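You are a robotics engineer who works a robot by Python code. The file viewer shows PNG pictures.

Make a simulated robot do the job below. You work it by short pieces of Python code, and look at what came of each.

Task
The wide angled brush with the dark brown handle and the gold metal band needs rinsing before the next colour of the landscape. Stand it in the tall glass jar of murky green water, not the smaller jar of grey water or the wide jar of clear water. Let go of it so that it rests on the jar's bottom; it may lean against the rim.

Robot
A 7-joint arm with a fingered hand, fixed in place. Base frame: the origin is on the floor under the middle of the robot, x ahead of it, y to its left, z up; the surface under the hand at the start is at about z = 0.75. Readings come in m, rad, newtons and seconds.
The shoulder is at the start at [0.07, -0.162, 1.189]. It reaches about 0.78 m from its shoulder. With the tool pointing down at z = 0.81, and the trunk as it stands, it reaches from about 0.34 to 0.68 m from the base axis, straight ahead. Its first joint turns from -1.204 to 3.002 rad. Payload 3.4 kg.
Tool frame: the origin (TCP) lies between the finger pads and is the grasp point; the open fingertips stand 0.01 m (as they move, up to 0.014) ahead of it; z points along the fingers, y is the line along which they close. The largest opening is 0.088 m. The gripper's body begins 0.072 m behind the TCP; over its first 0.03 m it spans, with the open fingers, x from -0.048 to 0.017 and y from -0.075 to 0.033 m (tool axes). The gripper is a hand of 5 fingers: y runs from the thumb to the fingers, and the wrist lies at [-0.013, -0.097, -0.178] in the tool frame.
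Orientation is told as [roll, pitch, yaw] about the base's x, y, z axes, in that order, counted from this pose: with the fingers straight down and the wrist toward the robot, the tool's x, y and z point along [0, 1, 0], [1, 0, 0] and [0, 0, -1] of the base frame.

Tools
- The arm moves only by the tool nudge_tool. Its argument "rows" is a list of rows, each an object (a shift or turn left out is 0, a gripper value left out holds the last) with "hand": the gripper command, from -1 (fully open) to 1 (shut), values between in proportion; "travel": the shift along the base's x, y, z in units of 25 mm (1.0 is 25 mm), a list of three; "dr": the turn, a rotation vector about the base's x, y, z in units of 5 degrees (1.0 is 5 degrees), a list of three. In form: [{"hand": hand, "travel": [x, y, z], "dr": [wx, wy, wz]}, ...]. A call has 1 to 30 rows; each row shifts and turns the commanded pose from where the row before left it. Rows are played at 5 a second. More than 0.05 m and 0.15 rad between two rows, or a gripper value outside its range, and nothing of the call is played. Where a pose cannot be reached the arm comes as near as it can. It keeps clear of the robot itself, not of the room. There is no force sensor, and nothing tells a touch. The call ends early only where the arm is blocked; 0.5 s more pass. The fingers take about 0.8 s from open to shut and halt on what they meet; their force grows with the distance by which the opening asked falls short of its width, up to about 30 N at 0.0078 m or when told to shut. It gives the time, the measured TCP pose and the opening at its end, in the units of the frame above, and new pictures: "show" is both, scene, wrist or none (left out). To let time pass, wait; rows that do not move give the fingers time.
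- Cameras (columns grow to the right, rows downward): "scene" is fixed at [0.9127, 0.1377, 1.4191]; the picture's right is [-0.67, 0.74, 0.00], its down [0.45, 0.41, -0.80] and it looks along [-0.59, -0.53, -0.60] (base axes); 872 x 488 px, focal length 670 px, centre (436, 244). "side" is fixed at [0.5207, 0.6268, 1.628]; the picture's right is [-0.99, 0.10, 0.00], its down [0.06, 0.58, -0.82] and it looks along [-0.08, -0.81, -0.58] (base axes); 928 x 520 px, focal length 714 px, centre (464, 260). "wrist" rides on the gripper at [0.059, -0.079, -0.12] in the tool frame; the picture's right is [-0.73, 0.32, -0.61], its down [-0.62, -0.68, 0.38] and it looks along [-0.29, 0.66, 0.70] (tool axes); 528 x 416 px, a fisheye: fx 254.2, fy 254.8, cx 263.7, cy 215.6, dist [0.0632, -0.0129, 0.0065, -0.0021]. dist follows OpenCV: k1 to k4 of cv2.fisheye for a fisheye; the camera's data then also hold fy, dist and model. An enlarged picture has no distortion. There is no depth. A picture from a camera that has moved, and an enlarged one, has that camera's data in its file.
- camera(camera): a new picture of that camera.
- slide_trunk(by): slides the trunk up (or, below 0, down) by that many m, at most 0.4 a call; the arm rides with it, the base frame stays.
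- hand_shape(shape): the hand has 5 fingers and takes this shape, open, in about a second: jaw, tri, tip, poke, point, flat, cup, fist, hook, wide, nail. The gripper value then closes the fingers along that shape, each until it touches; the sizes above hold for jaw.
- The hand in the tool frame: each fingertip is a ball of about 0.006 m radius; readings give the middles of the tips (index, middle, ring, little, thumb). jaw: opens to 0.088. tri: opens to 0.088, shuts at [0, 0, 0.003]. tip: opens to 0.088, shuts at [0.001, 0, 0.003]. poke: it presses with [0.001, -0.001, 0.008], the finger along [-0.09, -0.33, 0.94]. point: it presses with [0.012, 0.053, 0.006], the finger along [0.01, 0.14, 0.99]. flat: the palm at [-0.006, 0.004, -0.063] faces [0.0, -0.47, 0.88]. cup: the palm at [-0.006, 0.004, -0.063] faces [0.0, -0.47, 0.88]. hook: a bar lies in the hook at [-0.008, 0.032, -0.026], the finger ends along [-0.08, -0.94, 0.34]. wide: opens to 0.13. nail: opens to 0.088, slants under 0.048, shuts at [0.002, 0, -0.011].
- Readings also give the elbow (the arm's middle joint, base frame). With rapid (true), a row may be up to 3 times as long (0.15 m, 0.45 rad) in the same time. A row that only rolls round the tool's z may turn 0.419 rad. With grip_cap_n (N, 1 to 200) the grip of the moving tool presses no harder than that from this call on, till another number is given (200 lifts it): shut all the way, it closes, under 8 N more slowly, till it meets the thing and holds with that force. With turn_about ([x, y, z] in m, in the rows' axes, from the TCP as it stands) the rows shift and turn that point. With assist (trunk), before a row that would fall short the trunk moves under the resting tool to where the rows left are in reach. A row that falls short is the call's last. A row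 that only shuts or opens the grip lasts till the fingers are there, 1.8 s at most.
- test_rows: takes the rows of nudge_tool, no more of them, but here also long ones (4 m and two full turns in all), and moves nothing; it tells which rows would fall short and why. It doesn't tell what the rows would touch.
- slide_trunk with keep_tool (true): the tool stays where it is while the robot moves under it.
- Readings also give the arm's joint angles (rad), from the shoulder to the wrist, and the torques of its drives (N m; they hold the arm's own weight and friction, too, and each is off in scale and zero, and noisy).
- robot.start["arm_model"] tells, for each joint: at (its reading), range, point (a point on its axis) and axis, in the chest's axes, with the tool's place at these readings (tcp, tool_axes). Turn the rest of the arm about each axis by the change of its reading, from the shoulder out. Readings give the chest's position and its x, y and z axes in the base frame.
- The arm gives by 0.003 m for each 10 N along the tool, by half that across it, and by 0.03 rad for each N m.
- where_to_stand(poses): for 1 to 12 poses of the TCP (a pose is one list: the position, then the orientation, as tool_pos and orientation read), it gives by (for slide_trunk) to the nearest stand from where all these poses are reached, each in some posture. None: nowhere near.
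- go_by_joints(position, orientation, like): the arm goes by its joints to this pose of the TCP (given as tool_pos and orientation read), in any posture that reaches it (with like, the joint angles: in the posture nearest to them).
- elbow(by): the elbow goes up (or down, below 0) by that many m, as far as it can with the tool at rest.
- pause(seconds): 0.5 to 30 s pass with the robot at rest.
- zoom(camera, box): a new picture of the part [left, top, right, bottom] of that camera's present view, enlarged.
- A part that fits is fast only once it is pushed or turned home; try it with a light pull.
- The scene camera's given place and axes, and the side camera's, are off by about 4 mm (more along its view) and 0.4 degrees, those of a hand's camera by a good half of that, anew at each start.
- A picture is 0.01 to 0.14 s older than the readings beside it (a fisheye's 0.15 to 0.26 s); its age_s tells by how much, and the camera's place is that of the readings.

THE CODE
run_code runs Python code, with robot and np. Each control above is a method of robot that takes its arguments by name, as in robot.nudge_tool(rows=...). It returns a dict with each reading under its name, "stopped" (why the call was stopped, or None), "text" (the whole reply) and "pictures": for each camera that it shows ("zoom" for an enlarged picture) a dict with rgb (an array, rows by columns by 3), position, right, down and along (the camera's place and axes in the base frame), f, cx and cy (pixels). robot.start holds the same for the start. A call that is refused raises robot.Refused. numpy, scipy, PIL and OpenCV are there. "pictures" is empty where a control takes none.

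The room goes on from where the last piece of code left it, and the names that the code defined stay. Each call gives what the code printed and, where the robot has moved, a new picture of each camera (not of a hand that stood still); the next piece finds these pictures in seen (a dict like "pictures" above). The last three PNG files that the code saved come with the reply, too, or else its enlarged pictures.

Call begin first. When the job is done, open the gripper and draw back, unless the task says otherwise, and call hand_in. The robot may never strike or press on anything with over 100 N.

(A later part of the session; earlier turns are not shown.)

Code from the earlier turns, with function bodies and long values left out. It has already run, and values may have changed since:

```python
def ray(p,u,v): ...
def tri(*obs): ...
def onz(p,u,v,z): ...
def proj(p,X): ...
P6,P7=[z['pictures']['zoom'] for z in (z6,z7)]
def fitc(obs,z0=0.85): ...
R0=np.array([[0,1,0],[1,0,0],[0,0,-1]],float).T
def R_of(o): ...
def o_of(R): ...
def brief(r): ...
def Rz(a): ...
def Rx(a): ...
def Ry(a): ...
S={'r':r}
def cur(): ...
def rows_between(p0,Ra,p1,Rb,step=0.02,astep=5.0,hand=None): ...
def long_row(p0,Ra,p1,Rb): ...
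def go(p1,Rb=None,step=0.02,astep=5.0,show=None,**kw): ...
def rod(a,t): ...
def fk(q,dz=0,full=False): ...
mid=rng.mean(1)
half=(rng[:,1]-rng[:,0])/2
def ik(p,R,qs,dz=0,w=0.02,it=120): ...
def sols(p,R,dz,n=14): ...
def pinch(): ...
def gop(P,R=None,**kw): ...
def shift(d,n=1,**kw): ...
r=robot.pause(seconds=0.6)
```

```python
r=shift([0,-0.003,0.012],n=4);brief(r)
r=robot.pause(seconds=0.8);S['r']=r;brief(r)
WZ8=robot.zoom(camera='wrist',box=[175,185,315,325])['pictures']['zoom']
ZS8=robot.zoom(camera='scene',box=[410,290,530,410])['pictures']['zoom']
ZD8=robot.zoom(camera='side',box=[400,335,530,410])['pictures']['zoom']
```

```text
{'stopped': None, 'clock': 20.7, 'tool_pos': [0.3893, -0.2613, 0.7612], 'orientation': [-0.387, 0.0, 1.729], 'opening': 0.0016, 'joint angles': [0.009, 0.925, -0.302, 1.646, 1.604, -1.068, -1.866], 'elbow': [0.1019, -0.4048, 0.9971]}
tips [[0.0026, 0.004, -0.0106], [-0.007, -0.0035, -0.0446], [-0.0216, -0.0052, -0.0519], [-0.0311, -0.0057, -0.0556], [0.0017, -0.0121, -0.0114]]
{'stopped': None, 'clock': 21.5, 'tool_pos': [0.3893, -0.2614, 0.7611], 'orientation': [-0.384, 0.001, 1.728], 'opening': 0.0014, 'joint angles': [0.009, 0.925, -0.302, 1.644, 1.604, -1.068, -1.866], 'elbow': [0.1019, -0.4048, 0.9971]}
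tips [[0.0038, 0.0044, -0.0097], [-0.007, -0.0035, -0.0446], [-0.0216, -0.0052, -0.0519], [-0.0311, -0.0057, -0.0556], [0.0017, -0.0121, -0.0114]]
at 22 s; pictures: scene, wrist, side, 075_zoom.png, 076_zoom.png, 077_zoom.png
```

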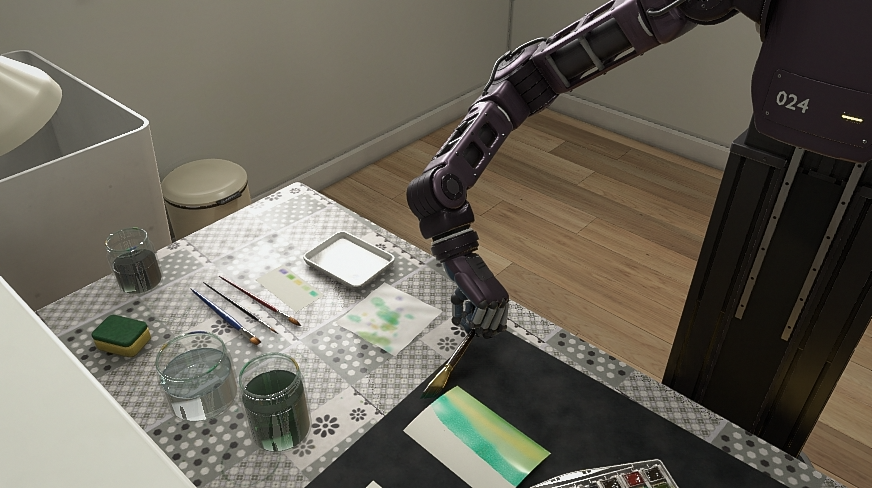

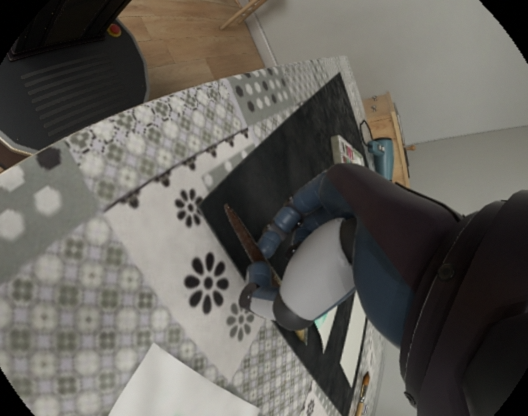

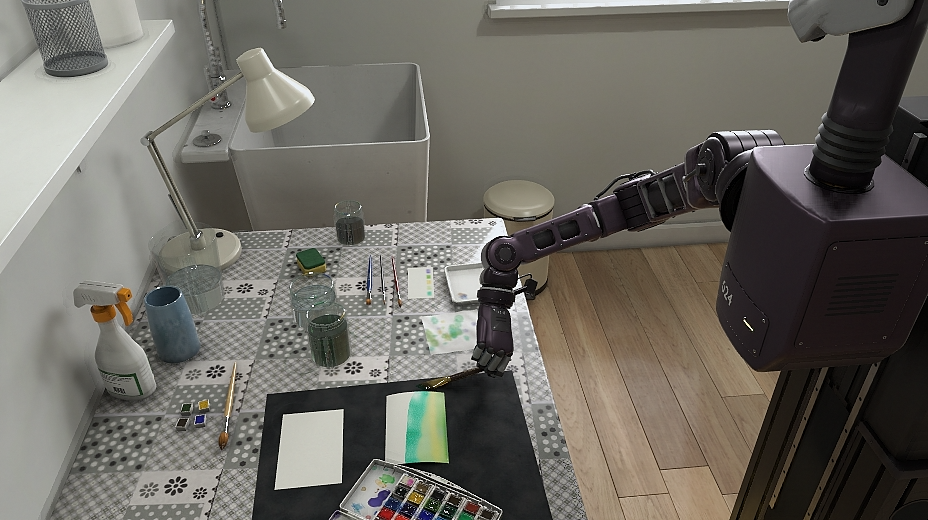

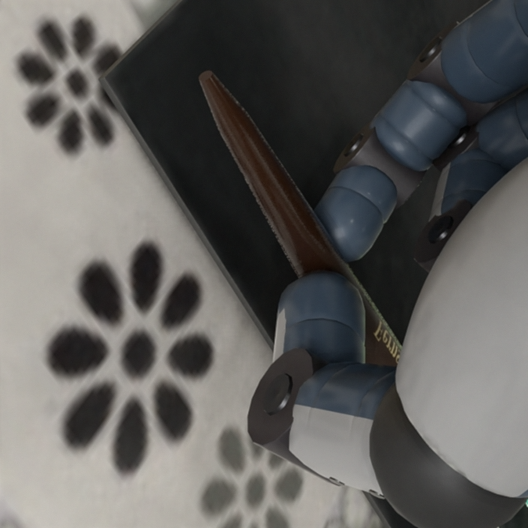

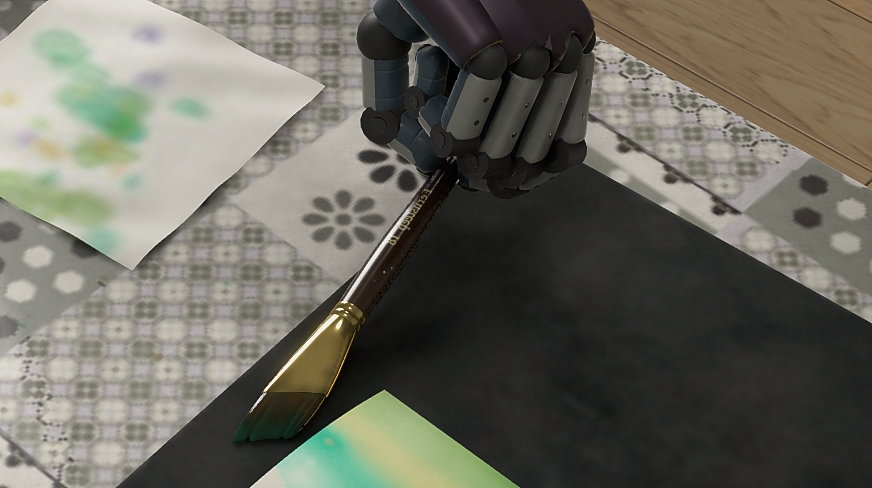

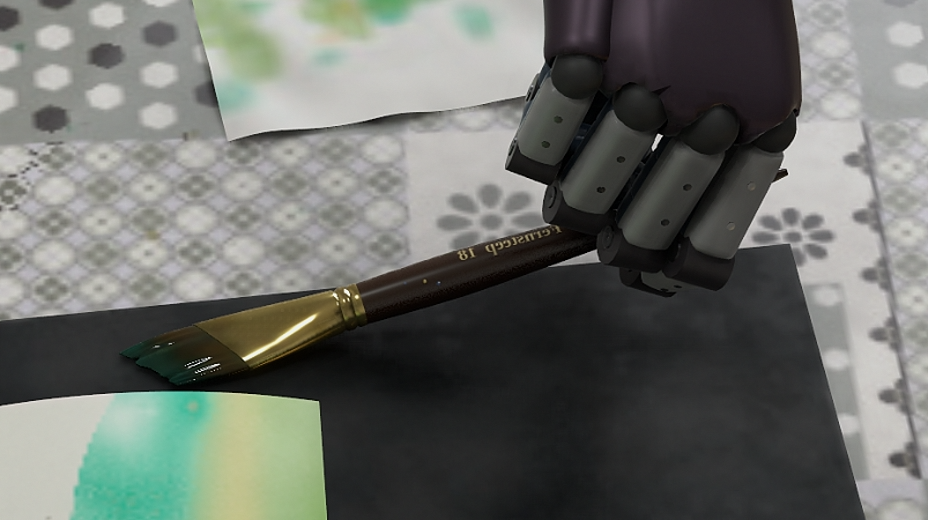

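```python
p,R=cur()
E=tri((WZ8,207,76),(ZD8,787,173));print('end',E)
E=E[0]-np.array([0.0046,0.003,-0.002])
F=tri((ZS8,351,312),(ZD8,357,304));print('ferrule',F)
F=F[0]-(np.array([0.452,-0.2522,0.751])-np.array([0.4505,-0.2503,0.7572]))
Et=R.T@(E-p);Ft=R.T@(F-p);print(E,F,Et.round(4),Ft.round(4),np.linalg.norm(E-F))
t=(0.003-Et[0])/(Ft[0]-Et[0]);print('axis at pinch',(Et+t*(Ft-Et)).round(4),t)
robot.zoom(camera='wrist',box=[230,230,300,300])
robot.zoom(camera='scene',box=[450,310,500,350]);
```

```text
end (array([ 0.3441, -0.2695,  0.7704]), [0.0006, 0.0006])
ferrule (array([ 0.4531, -0.2538,  0.7554]), [0.0028, 0.0028])
[ 0.3395 -0.2725  0.7724] [ 0.4516 -0.2519  0.7616] [ 0.043  -0.0032 -0.0296] [-0.0586 -0.0004  0.0231] 0.1144875975815721
axis at pinch [ 0.003  -0.0021 -0.0088] 0.39353397632043474
at 22 s; pictures: 079_zoom.png, 080_zoom.png
```

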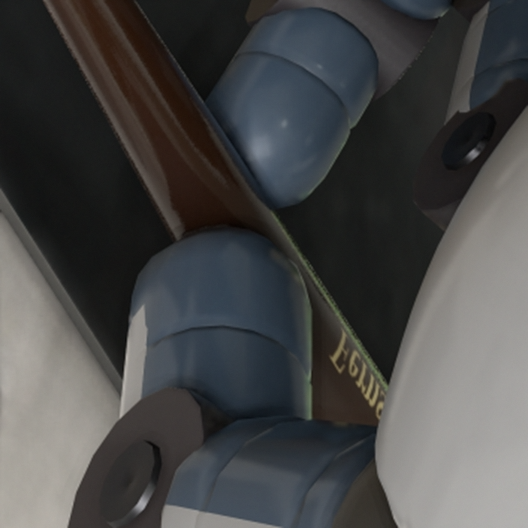

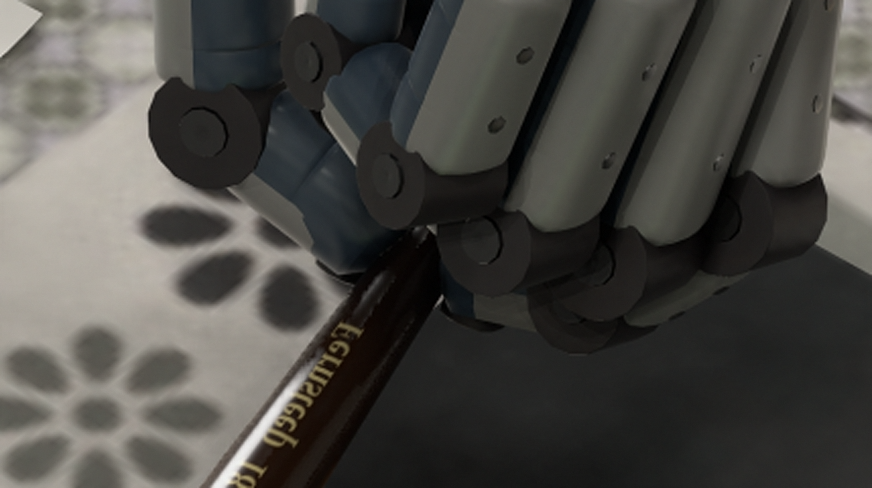

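```python
bd=np.array([np.cos(np.radians(9.3)),np.sin(np.radians(9.3)),0]);L=0.128
def arc(e0,e1,n):
    es=np.radians(np.linspace(e0,e1,n+1));P=[-L*np.cos(e)*bd+np.array([0,0,L*np.sin(e)]) for e in es]
    r=robot.nudge_tool(rows=[{'travel':[float(a) for a in (b-a_)/0.025]} for a_,b in zip(P[:-1],P[1:])]);S['r']=r;return r
r=arc(6,20,7);brief(r)
def look(boxs=[400,260,530,410],boxd=[400,300,540,410]):
    a=robot.zoom(camera='wrist',box=[175,175,325,325])['pictures']['zoom']
    b=robot.zoom(camera='scene',box=boxs)['pictures']['zoom']
    c=robot.zoom(camera='side',box=boxd)['pictures']['zoom']
    return a,b,c
WZ,ZS,ZD=look()
```

```text
{'stopped': None, 'clock': 23.3, 'tool_pos': [0.3963, -0.2607, 0.7909], 'orientation': [-0.384, 0.001, 1.728], 'opening': 0.0014, 'joint angles': [0.035, 0.969, -0.284, 1.71, 1.614, -1.1, -1.787], 'elbow': [0.103, -0.411, 1.0067]}
tips [[0.0038, 0.0044, -0.0097], [-0.007, -0.0035, -0.0446], [-0.0216, -0.0052, -0.0519], [-0.0311, -0.0057, -0.0556], [0.0023, -0.0139, -0.0106]]
at 23 s; pictures: scene, wrist, side, 082_zoom.png, 083_zoom.png, 084_zoom.png
```

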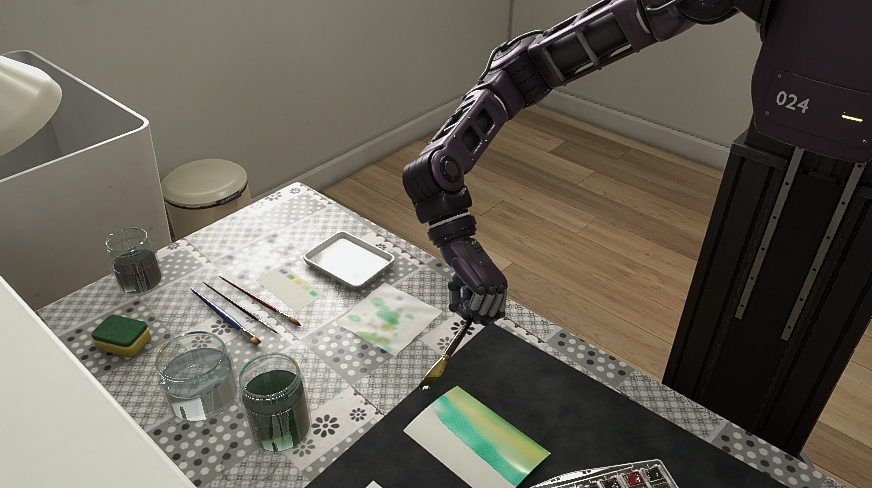

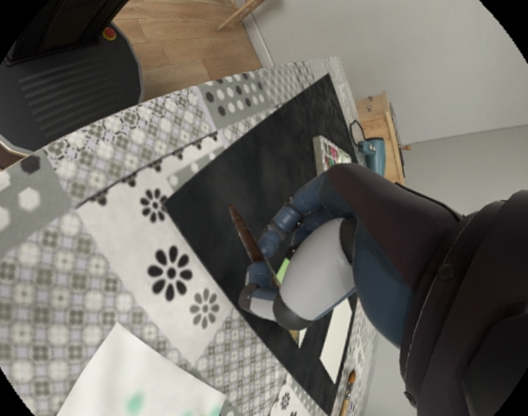

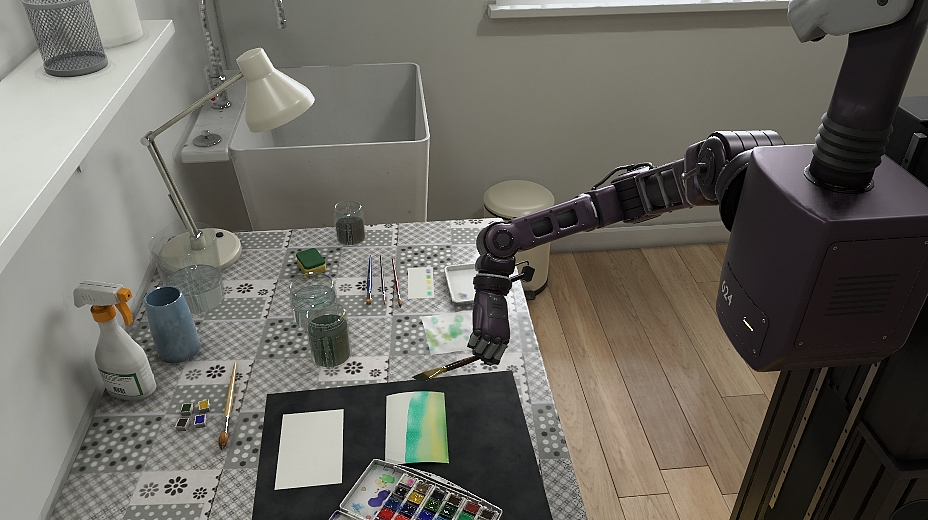

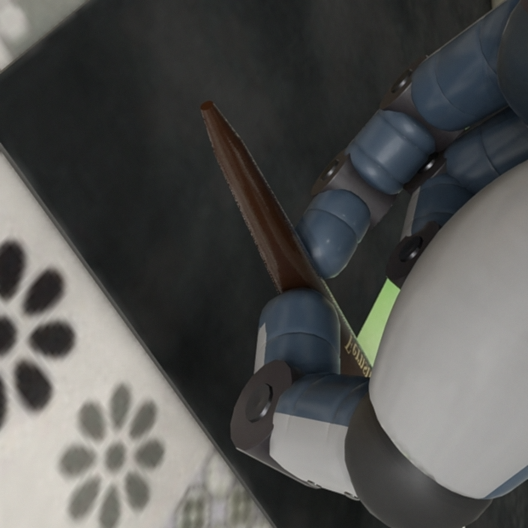

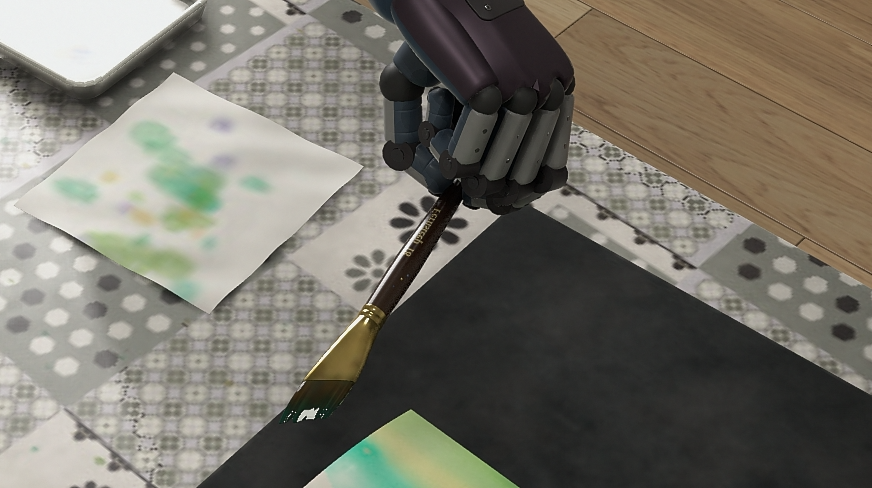

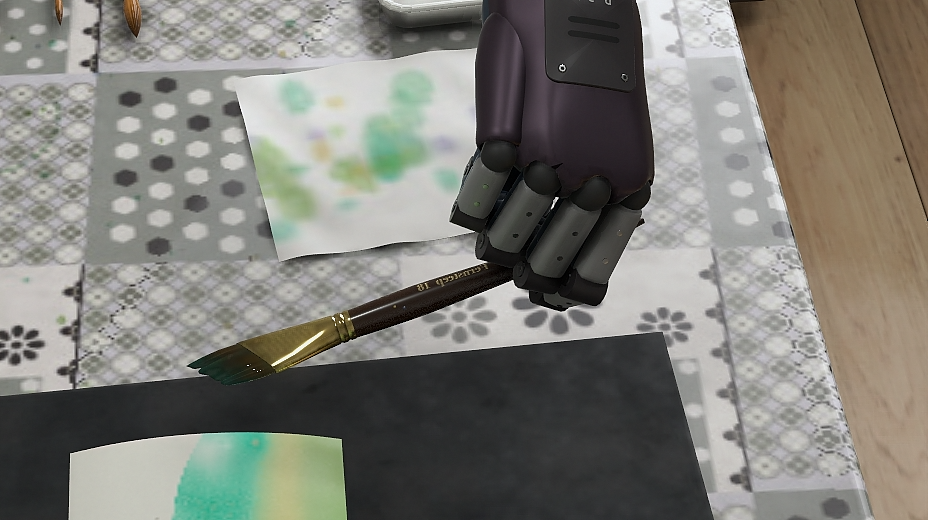

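```python
OFF_SS=np.array([0.452,-0.2522,0.751])-np.array([0.4505,-0.2503,0.7572])
OFF_WD=np.array([0.0046,0.003,-0.002]);OFF_WS=np.array([0.0033,-0.0006,0])
p,R=cur()
tip=tri((ZS,277,419),(ZD,187,368));fer=tri((ZS,374,315),(ZD,348,324));print(tip,fer)
for X in (tip[0],fer[0]): print((X-OFF_SS).round(4),(R.T@(X-OFF_SS-p)).round(4))
r=robot.pause(seconds=1.5);S['r']=r;brief(r)
WZ,ZS,ZD=look()
```

```text
(array([ 0.5176, -0.252 ,  0.7675]), [0.0038, 0.0038]) (array([ 0.4599, -0.2538,  0.78  ]), [0.0025, 0.0025])
[ 0.5161 -0.2501  0.7737] [-0.1048 -0.0083  0.0609]
[ 0.4584 -0.2519  0.7862] [-0.0564 -0.001   0.0279]
{'stopped': None, 'clock': 24.8, 'tool_pos': [0.3963, -0.2606, 0.7905], 'orientation': [-0.384, 0.001, 1.728], 'opening': 0.0014, 'joint angles': [0.035, 0.967, -0.284, 1.709, 1.616, -1.1, -1.789], 'elbow': [0.1031, -0.4108, 1.0058]}
tips [[0.0038, 0.0044, -0.0097], [-0.007, -0.0035, -0.0446], [-0.0216, -0.0052, -0.0519], [-0.0311, -0.0057, -0.0556], [0.0023, -0.0139, -0.0106]]
at 25 s; pictures: scene, wrist, side, 087_zoom.png, 088_zoom.png, 089_zoom.png
```

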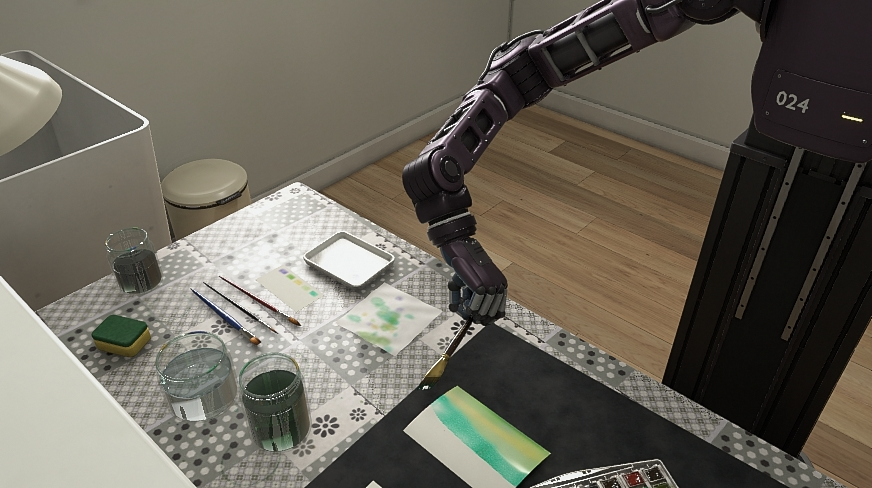

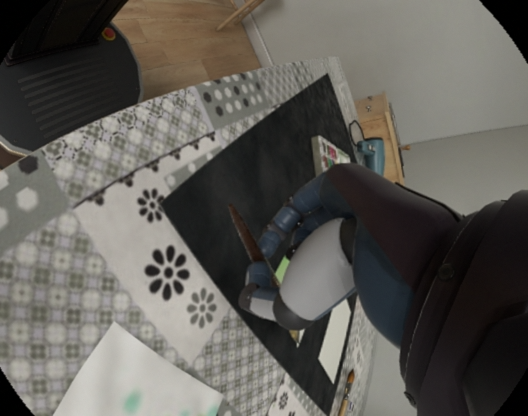

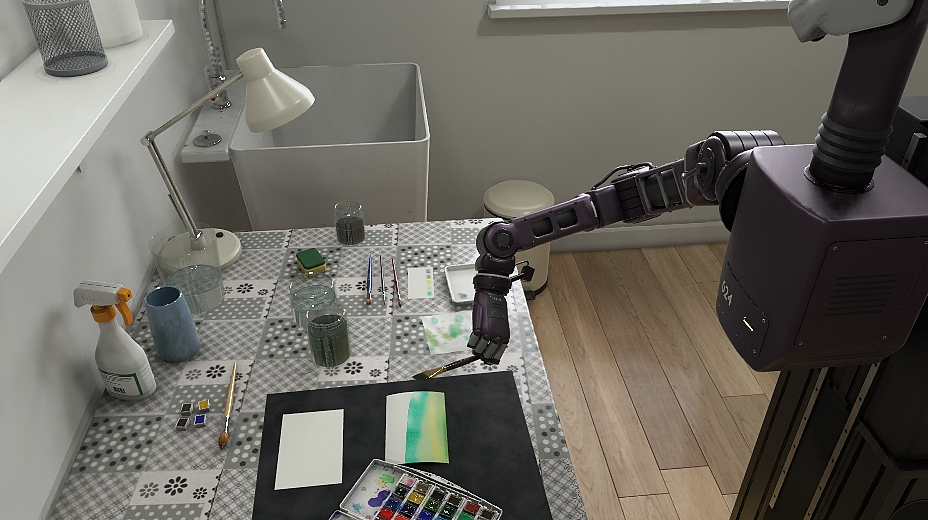

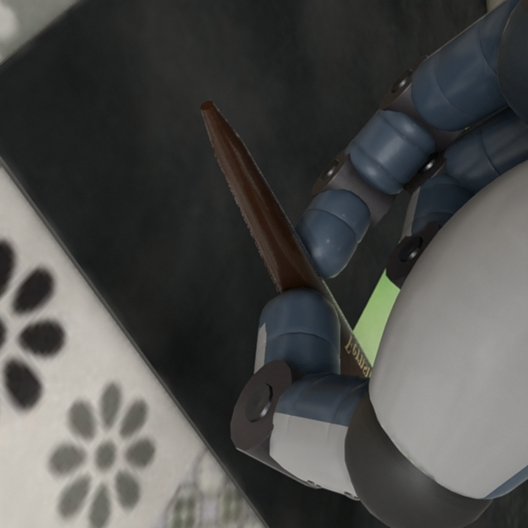

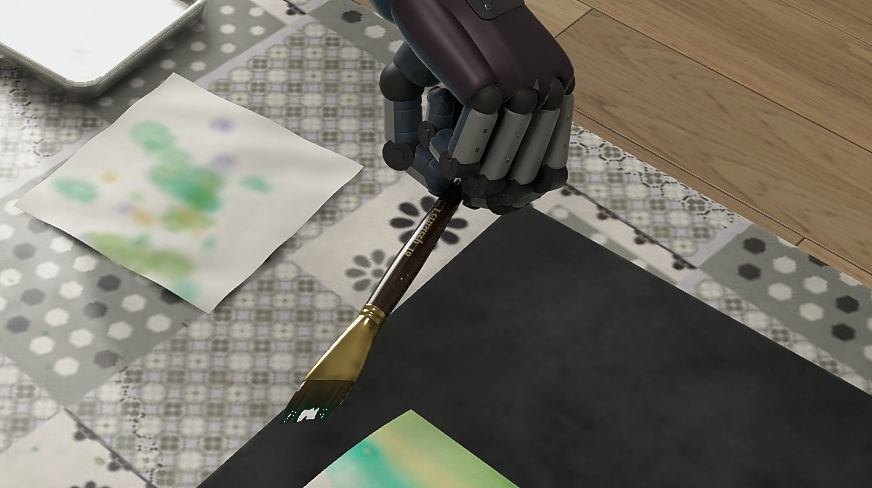

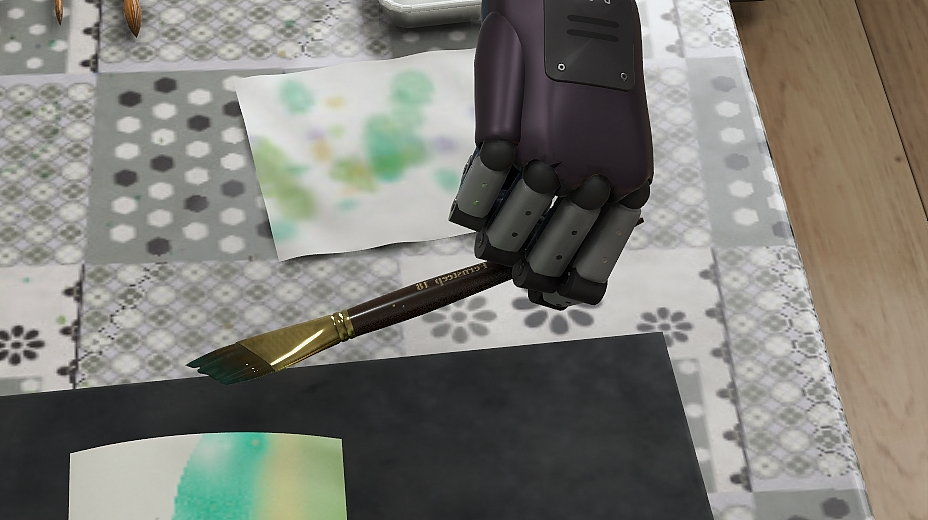

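```python
PIN=np.array([0.003,-0.003,-0.009]);TIP=np.array([-0.1055,-0.001,0.0605])
def RR(psi,phi): return Rz(psi)@Rx(phi)@R0
def path_rows(way,step=0.012,astep=3.5):
    rows=[];poses=[]
    for (a,psa,pha),(b,psb,phb) in zip(way[:-1],way[1:]):
        a=np.array(a);b=np.array(b)
        n=max(1,int(np.ceil(max(np.linalg.norm(b-a)/step,np.hypot(psb-psa,phb-pha)/astep))))
        prev=None
        for t in np.linspace(0,1,n+1):
            R=RR(psa+(psb-psa)*t,pha+(phb-pha)*t);p=a+(b-a)*t-R@PIN
            if prev is not None: rows+=long_row(*prev,p,R);poses.append((p,R))
            prev=(p,R)
    return rows,poses
def here():
    o=np.degrees(S['r']['orientation']);return (pinch(),o[2],o[0])
way=[here(),([0.40,-0.265,0.86],95,-18),([0.44,-0.29,0.92],40,15),([0.50,-0.32,0.95],-15,48),([0.54,-0.33,1.0],-40,57.5),([0.655,-0.345,1.0],-40,57.5),([0.655,-0.345,0.89],-40,57.5),([0.675,-0.322,0.877],-40,43)]
rows,poses=path_rows(way,0.04,10)
print(len(rows),robot.test_rows(rows=rows[:30])['text'])
q=np.array(S['r']['joint angles'])
for p,R in poses:
    q,e=ik(p,R,q,0,it=30);print(q.round(2),round(e,4),(half-np.abs(q-mid)).min().round(2),(p+R@TIP).round(3))
```

```text
27 every row is in reach
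fingertips at the last pose, as now bent (base frame): [[0.681, -0.328, 0.879], [0.655, -0.348, 0.897], [0.644, -0.358, 0.892], [0.637, -0.365, 0.889], [0.666, -0.318, 0.878]]
[ 0.12  1.08 -0.38  1.77  1.69 -1.06 -1.67] 0.0 0.36 [ 0.52  -0.247  0.801]
[ 0.22  1.17 -0.45  1.82  1.74 -1.05 -1.55] 0.0 0.36 [ 0.524 -0.252  0.827]
[ 0.3   1.2  -0.54  1.82  1.73 -1.03 -1.36] 0.0 0.39 [ 0.527 -0.273  0.826]
[ 0.39  1.22 -0.6   1.81  1.72 -1.02 -1.18] 0.0 0.39 [ 0.527 -0.292  0.825]
[ 0.46  1.23 -0.66  1.79  1.73 -1.02 -1.02] 0.0 0.39 [ 0.525 -0.31   0.824]
[ 0.52  1.24 -0.71  1.76  1.75 -1.02 -0.87] 0.0 0.39 [ 0.52  -0.325  0.823]
[ 0.57  1.25 -0.74  1.73  1.77 -1.02 -0.73] 0.0 0.4 [ 0.513 -0.338  0.823]
[ 0.61  1.26 -0.76  1.71  1.8  -1.01 -0.6 ] 0.0 0.41 [ 0.506 -0.348  0.824]
[ 0.63  1.27 -0.77  1.69  1.84 -0.99 -0.47] 0.0 0.43 [ 0.497 -0.355  0.825]
[ 0.63  1.27 -0.77  1.65  1.87 -0.95 -0.36] 0.0 0.46 [ 0.492 -0.36   0.822]
[ 0.61  1.28 -0.75  1.62  1.9  -0.91 -0.25] 0.0 0.5 [ 0.488 -0.362  0.82 ]
[ 0.57  1.28 -0.72  1.61  1.92 -0.85 -0.15] 0.0 0.56 [ 0.485 -0.361  0.819]
[ 0.52  1.29 -0.68  1.61  1.94 -0.78 -0.03] 0.0 0.63 [ 0.484 -0.358  0.819]
[ 0.45  1.3  -0.63  1.62  1.95 -0.69  0.08] 0.0 0.72 [ 0.485 -0.353  0.819]
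[ 0.37  1.31 -0.58  1.64  1.94 -0.58  0.22] 0.0 0.83 [ 0.49  -0.347  0.821]
[ 0.3   1.33 -0.54  1.67  1.89 -0.45  0.38] 0.0 0.84 [ 0.497 -0.341  0.823]
[ 0.37  1.37 -0.63  1.73  1.64 -0.33  0.78] 0.0 0.78 [ 0.51  -0.337  0.839]
[ 0.38  1.37 -0.62  1.79  1.12 -0.3   1.4 ] 0.0 0.72 [ 0.525 -0.334  0.855]
[ 0.26  1.29 -0.41  1.85  0.76 -0.44  1.78] 0.0 0.67 [ 0.542 -0.331  0.871]
[ 0.49  1.19 -0.55  1.68  0.92 -0.48  1.56] 0.0 0.83 [ 0.58  -0.336  0.871]
[ 0.66  1.08 -0.64  1.5   1.04 -0.5   1.36] 0.0 0.91 [ 0.618 -0.341  0.871]
[ 0.81  0.96 -0.7   1.28  1.17 -0.51  1.15] 0.0 0.9 [ 0.657 -0.346  0.871]
[ 0.76  0.93 -0.71  1.21  1.22 -0.43  1.07] 0.0 0.98 [ 0.657 -0.346  0.834]
[ 0.73  0.88 -0.72  1.12  1.32 -0.36  0.92] 0.0 1.06 [ 0.657 -0.346  0.798]
[ 0.69  0.81 -0.69  1.    1.5  -0.31  0.67] 0.0 0.97 [ 0.657 -0.346  0.761]
[ 0.79  0.8  -0.83  1.    1.19 -0.36  0.97] 0.0 0.96 [ 0.656 -0.347  0.756]
[ 0.85  0.74 -0.86  0.97  0.98 -0.48  1.09] 0.0 0.94 [ 0.656 -0.348  0.752]
at 25 s; pictures: scene, wrist, side
```

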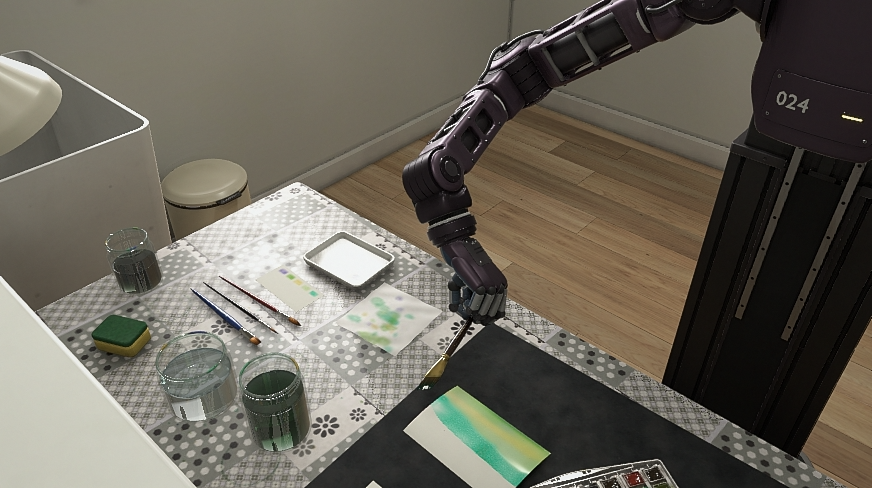

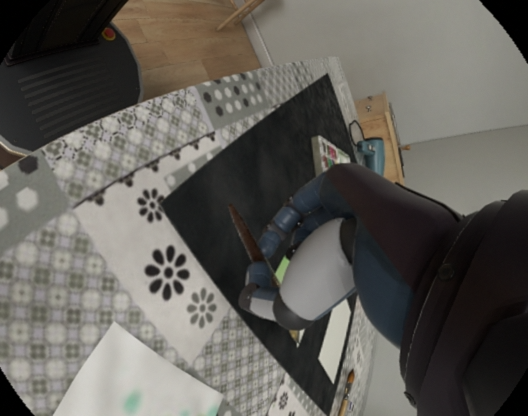

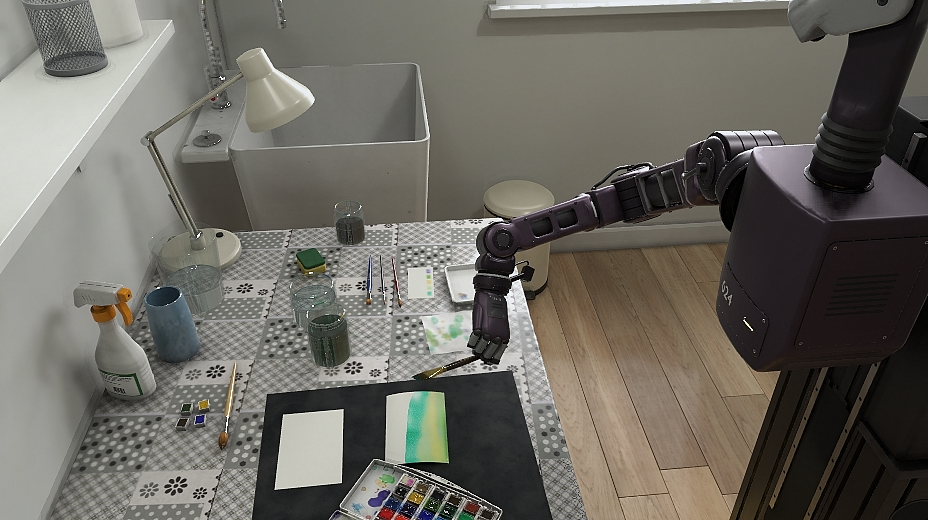

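```python
SC=robot.start['pictures']['scene'];SD=robot.start['pictures']['side']
print('lamp shade edge',tri((SC,61,95),(SD,314,100)))
def play(rows,**kw):
    while rows:
        r=robot.nudge_tool(rows=rows[:30],**kw);rows=rows[30:];S['r']=r
        if r['stopped']: print('STOPPED',r['text']);break
    brief(r);print('pinch',pinch().round(4));return r
rows,_=path_rows(way[:3],0.008,3.0);print(len(rows))
play(rows)
robot.zoom(camera='wrist',box=[175,175,325,325]);
```

```text
lamp shade edge (array([ 0.6699, -0.6632,  1.0937]), [0.0034, 0.0034])
30
{'stopped': None, 'clock': 31.1, 'tool_pos': [0.4425, -0.2897, 0.9122], 'orientation': [0.265, -0.007, 0.705], 'opening': 0.0014, 'joint angles': [0.361, 1.101, -0.319, 1.684, 1.649, -1.206, -0.436], 'elbow': [0.1455, -0.4314, 1.0563]}
tips [[0.0038, 0.0044, -0.0097], [-0.007, -0.0035, -0.0446], [-0.0216, -0.0052, -0.0519], [-0.0311, -0.0057, -0.0556], [0.0023, -0.0139, -0.0106]]
pinch [ 0.4398 -0.2913  0.9217]
at 31 s; pictures: scene, wrist, side, 094_zoom.png
```

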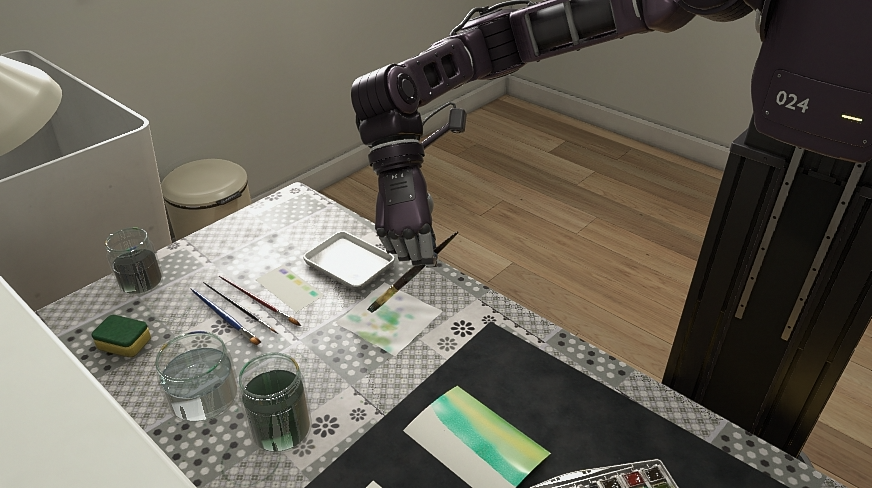

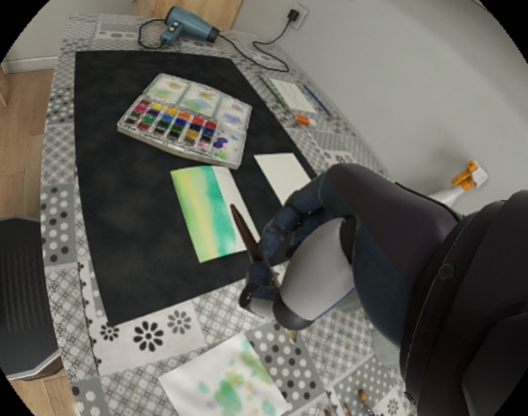

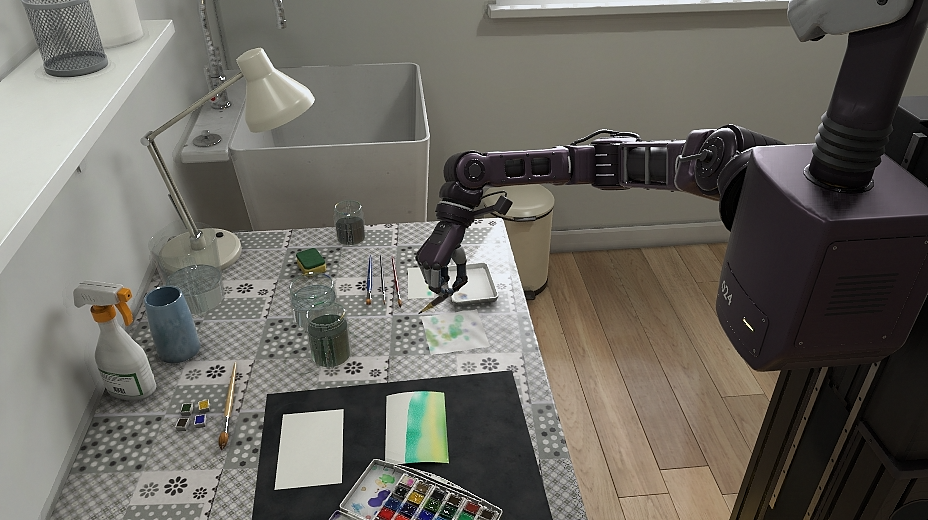

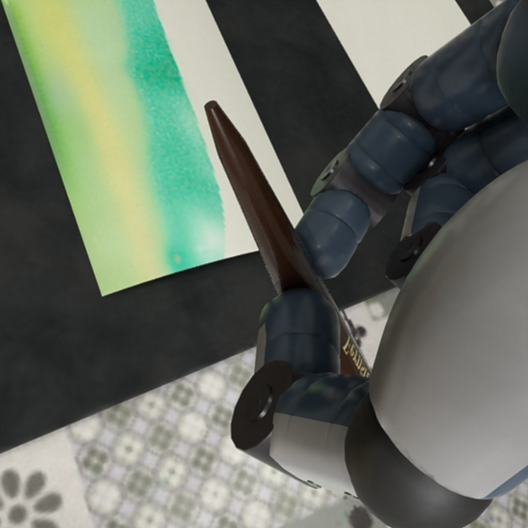

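```python
rows,_=path_rows([way[2],way[3],([0.54,-0.33,0.99],-40,57)],0.008,3.0);print(len(rows))
play(rows)
S['r']=robot.pause(seconds=0.6)
def box(cam,Xs,m=25):
    U=np.array([proj(cam,X) for X in Xs]);H,W=cam['rgb'].shape[:2]
    return [int(max(0,U[:,0].min()-m)),int(max(0,U[:,1].min()-m)),int(min(W,U[:,0].max()+m)),int(min(H,U[:,1].max()+m))]
END=np.array([0.041,-0.004,-0.034])
def look2(extra=[],m=25,wrist=True):
    p,R=cur();Xs=[p+R@TIP,p+R@END]+list(extra)
    a=robot.zoom(camera='wrist',box=[175,175,345,375])['pictures']['zoom'] if wrist else None
    b=robot.zoom(camera='scene',box=box(SC,Xs,m))['pictures']['zoom']
    c=robot.zoom(camera='side',box=box(SD,Xs,m))['pictures']['zoom']
    for X in Xs[:2]: print(X.round(4),proj(b,X).round(0),proj(c,X).round(0))
    return a,b,c
WZ,ZS,ZD=look2()
```

```text
31
{'stopped': None, 'clock': 38.1, 'tool_pos': [0.5479, -0.3284, 0.9831], 'orientation': [0.991, -0.002, -0.697], 'opening': 0.0012, 'joint angles': [0.11, 1.035, -0.056, 1.836, 0.883, -0.654, 1.391], 'elbow': [0.117, -0.4242, 1.0325]}
tips [[0.0038, 0.0044, -0.0097], [-0.007, -0.0035, -0.0446], [-0.0216, -0.0052, -0.0519], [-0.0311, -0.0057, -0.0556], [0.0023, -0.0139, -0.0106]]
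pinch [ 0.5418 -0.331   0.9905]
[ 0.5429 -0.3335  0.8618] [451. 418.] [476. 425.]
[ 0.5408 -0.3305  1.0361] [424.  72.] [456.  97.]
at 39 s; pictures: scene, wrist, side, 099_zoom.png, 100_zoom.png, 101_zoom.png
```

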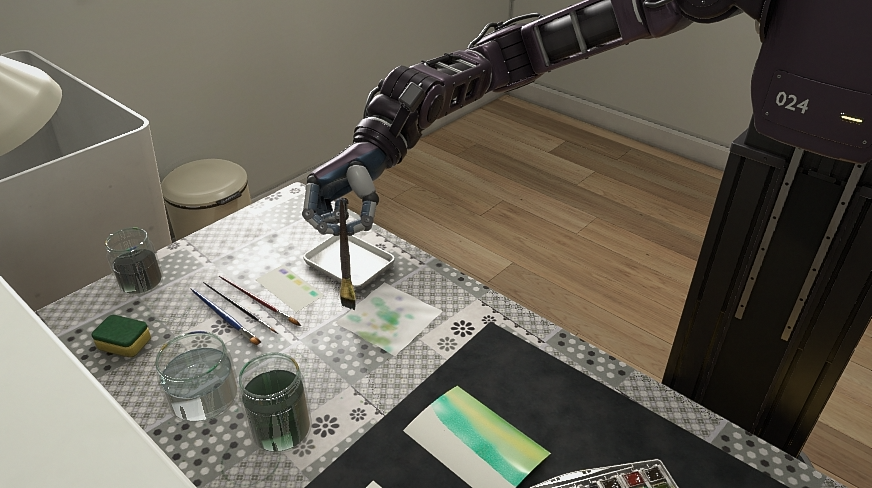

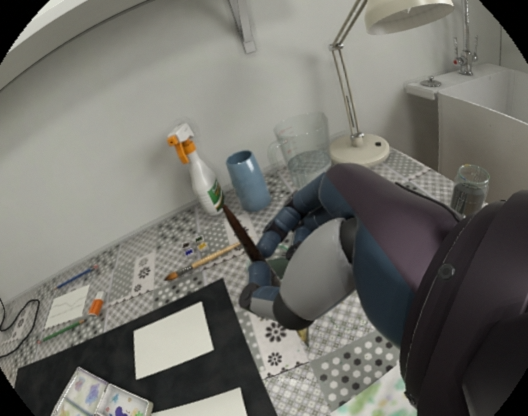

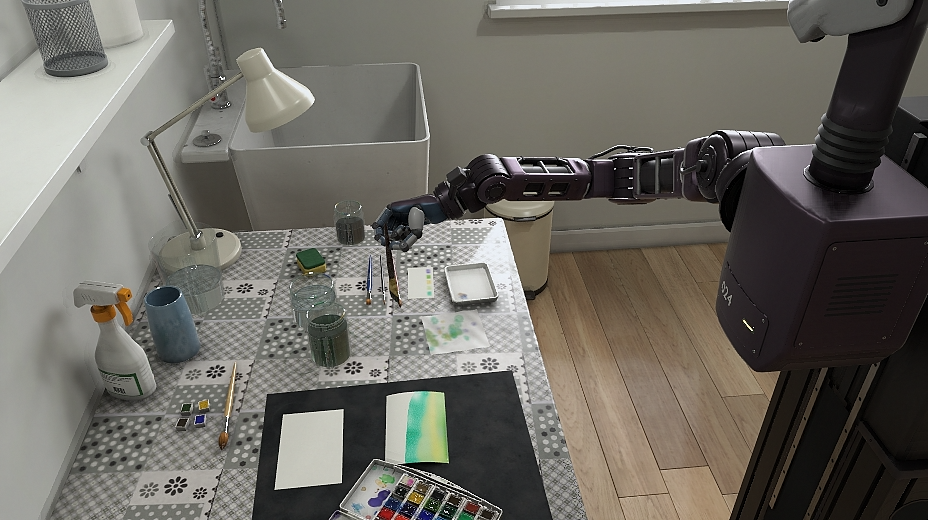

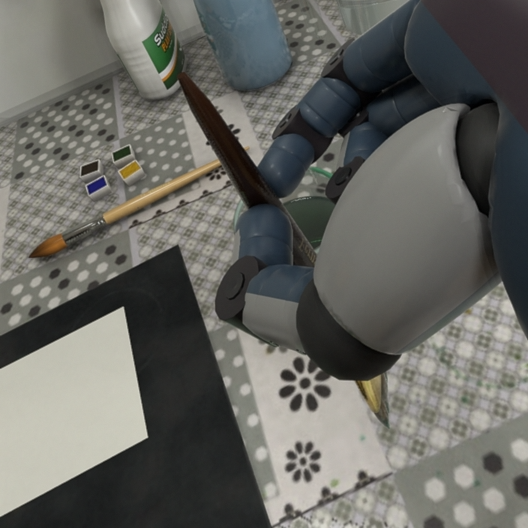

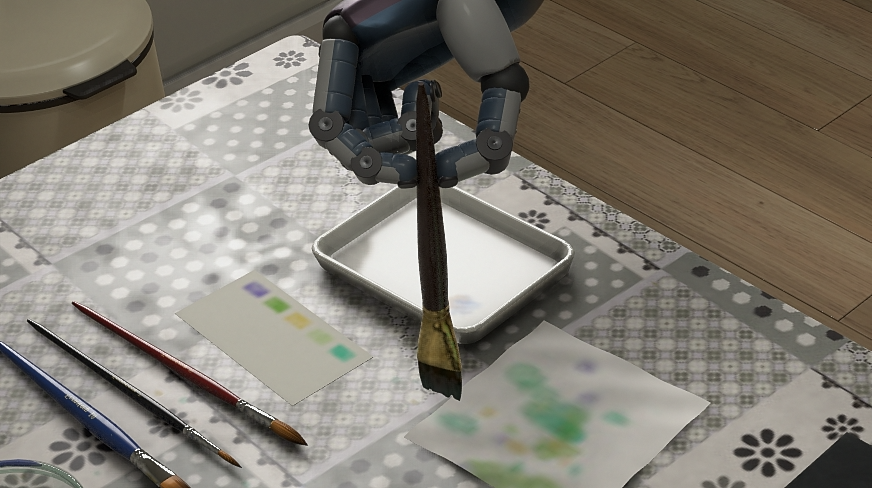

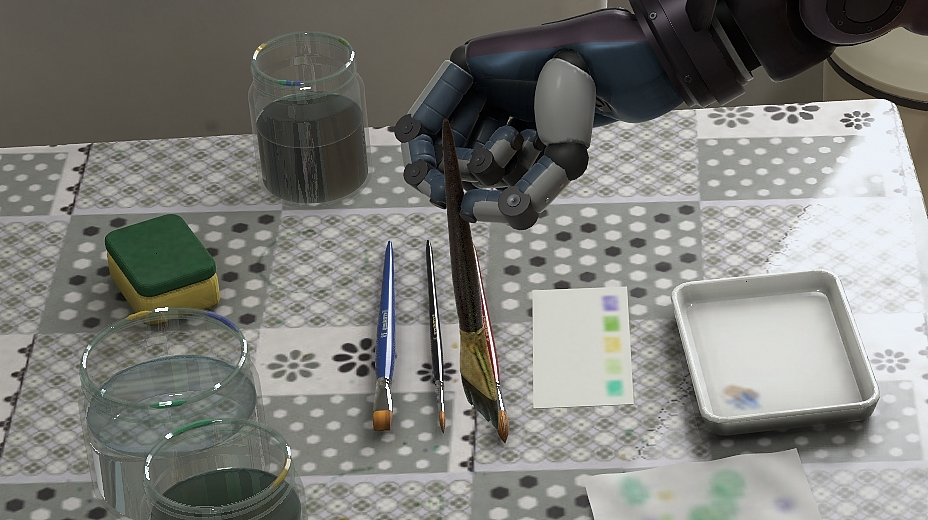

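```python
p,R=cur()
for nm,a,b in (('tip',(460,401),(496,431)),('end',(421,84),(446,119)),('ferrule',(436,310),(472,332)),('heel',(422,386),(467,402))):
    X,e=tri((ZS,*a),(ZD,*b));print(nm,X,e,(X-OFF_SS).round(4),(R.T@(X-OFF_SS-p)).round(4))
pts6=[(276,160),(290,105),(330,65),(380,41),(435,32),(490,44),(530,72),(550,120),(538,165),(500,200),(450,222),(390,232),(330,225),(290,198)]
pts7=[(309,130),(322,92),(360,60),(410,44),(450,40),(500,48),(545,75),(562,108),(550,150),(510,182),(470,194),(430,199),(380,194),(335,173)]
print(fitc([(P6,pts6),(P7,pts7)]))
JAR=np.array([0.6563,-0.3445,0.847])
```

```text
tip [ 0.5329 -0.3381  0.8579] [0.0031, 0.0031] [ 0.5314 -0.3362  0.8641] [-0.1087 -0.0081  0.0513]
end [ 0.5449 -0.3272  1.031 ] [0.0027, 0.0027] [ 0.5434 -0.3253  1.0372] [ 0.045  -0.0053 -0.0299]
ferrule [ 0.5406 -0.3381  0.9138] [0.0029, 0.0029] [ 0.5391 -0.3362  0.92  ] [-0.0592 -0.002   0.0249]
heel [ 0.545  -0.3473  0.8687] [0.0035, 0.0035] [ 0.5435 -0.3454  0.8749] [-0.0993  0.0071  0.046 ]
(array([ 0.6573, -0.3464,  0.8413,  0.0338]), np.float64(0.0049))
at 39 s; pictures: none, as the robot has not moved
```

```python
TIP=np.array([-0.1087,-0.0005,0.0513]);END=np.array([0.045,-0.0053,-0.030]);PIN=np.array([0.003,-0.004,-0.008])
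def pin_for_tip(T,psi,phi): return np.array(T)+RR(psi,phi)@(PIN-TIP)
w=[here(),([0.58,-0.336,1.0],-40,62),(pin_for_tip([JAR[0],JAR[1],0.872],-40,62),-40,62)]
rows,_=path_rows(w,0.007,2.0);print(len(rows));play(rows)
S['r']=robot.pause(seconds=0.6)
WZ,ZS,ZD=look2(extra=[JAR+[0,0,-0.06]],m=30,wrist=False)
print(proj(ZS,JAR+OFF_SS),proj(ZD,JAR+OFF_SS))
```

```text
17
{'stopped': None, 'clock': 42.6, 'tool_pos': [0.6597, -0.3422, 0.9911], 'orientation': [1.082, -0.001, -0.694], 'opening': 0.0012, 'joint angles': [0.637, 0.819, -0.328, 1.283, 1.138, -0.609, 0.976], 'elbow': [0.2188, -0.3803, 1.0299]}
tips [[0.0038, 0.0044, -0.0097], [-0.007, -0.0035, -0.0446], [-0.0216, -0.0052, -0.0519], [-0.0311, -0.0057, -0.0556], [0.0023, -0.0139, -0.0106]]
pinch [ 0.653  -0.344   0.9975]
[ 0.656  -0.3467  0.8711] [448. 325.] [474. 329.]
[ 0.6525 -0.3432  1.045 ] [402.  63.] [445.  85.]
[453.91517078 364.7368286 ] [476.16626587 368.55018703]
at 43 s; pictures: scene, wrist, side, 105_zoom.png, 106_zoom.png
```

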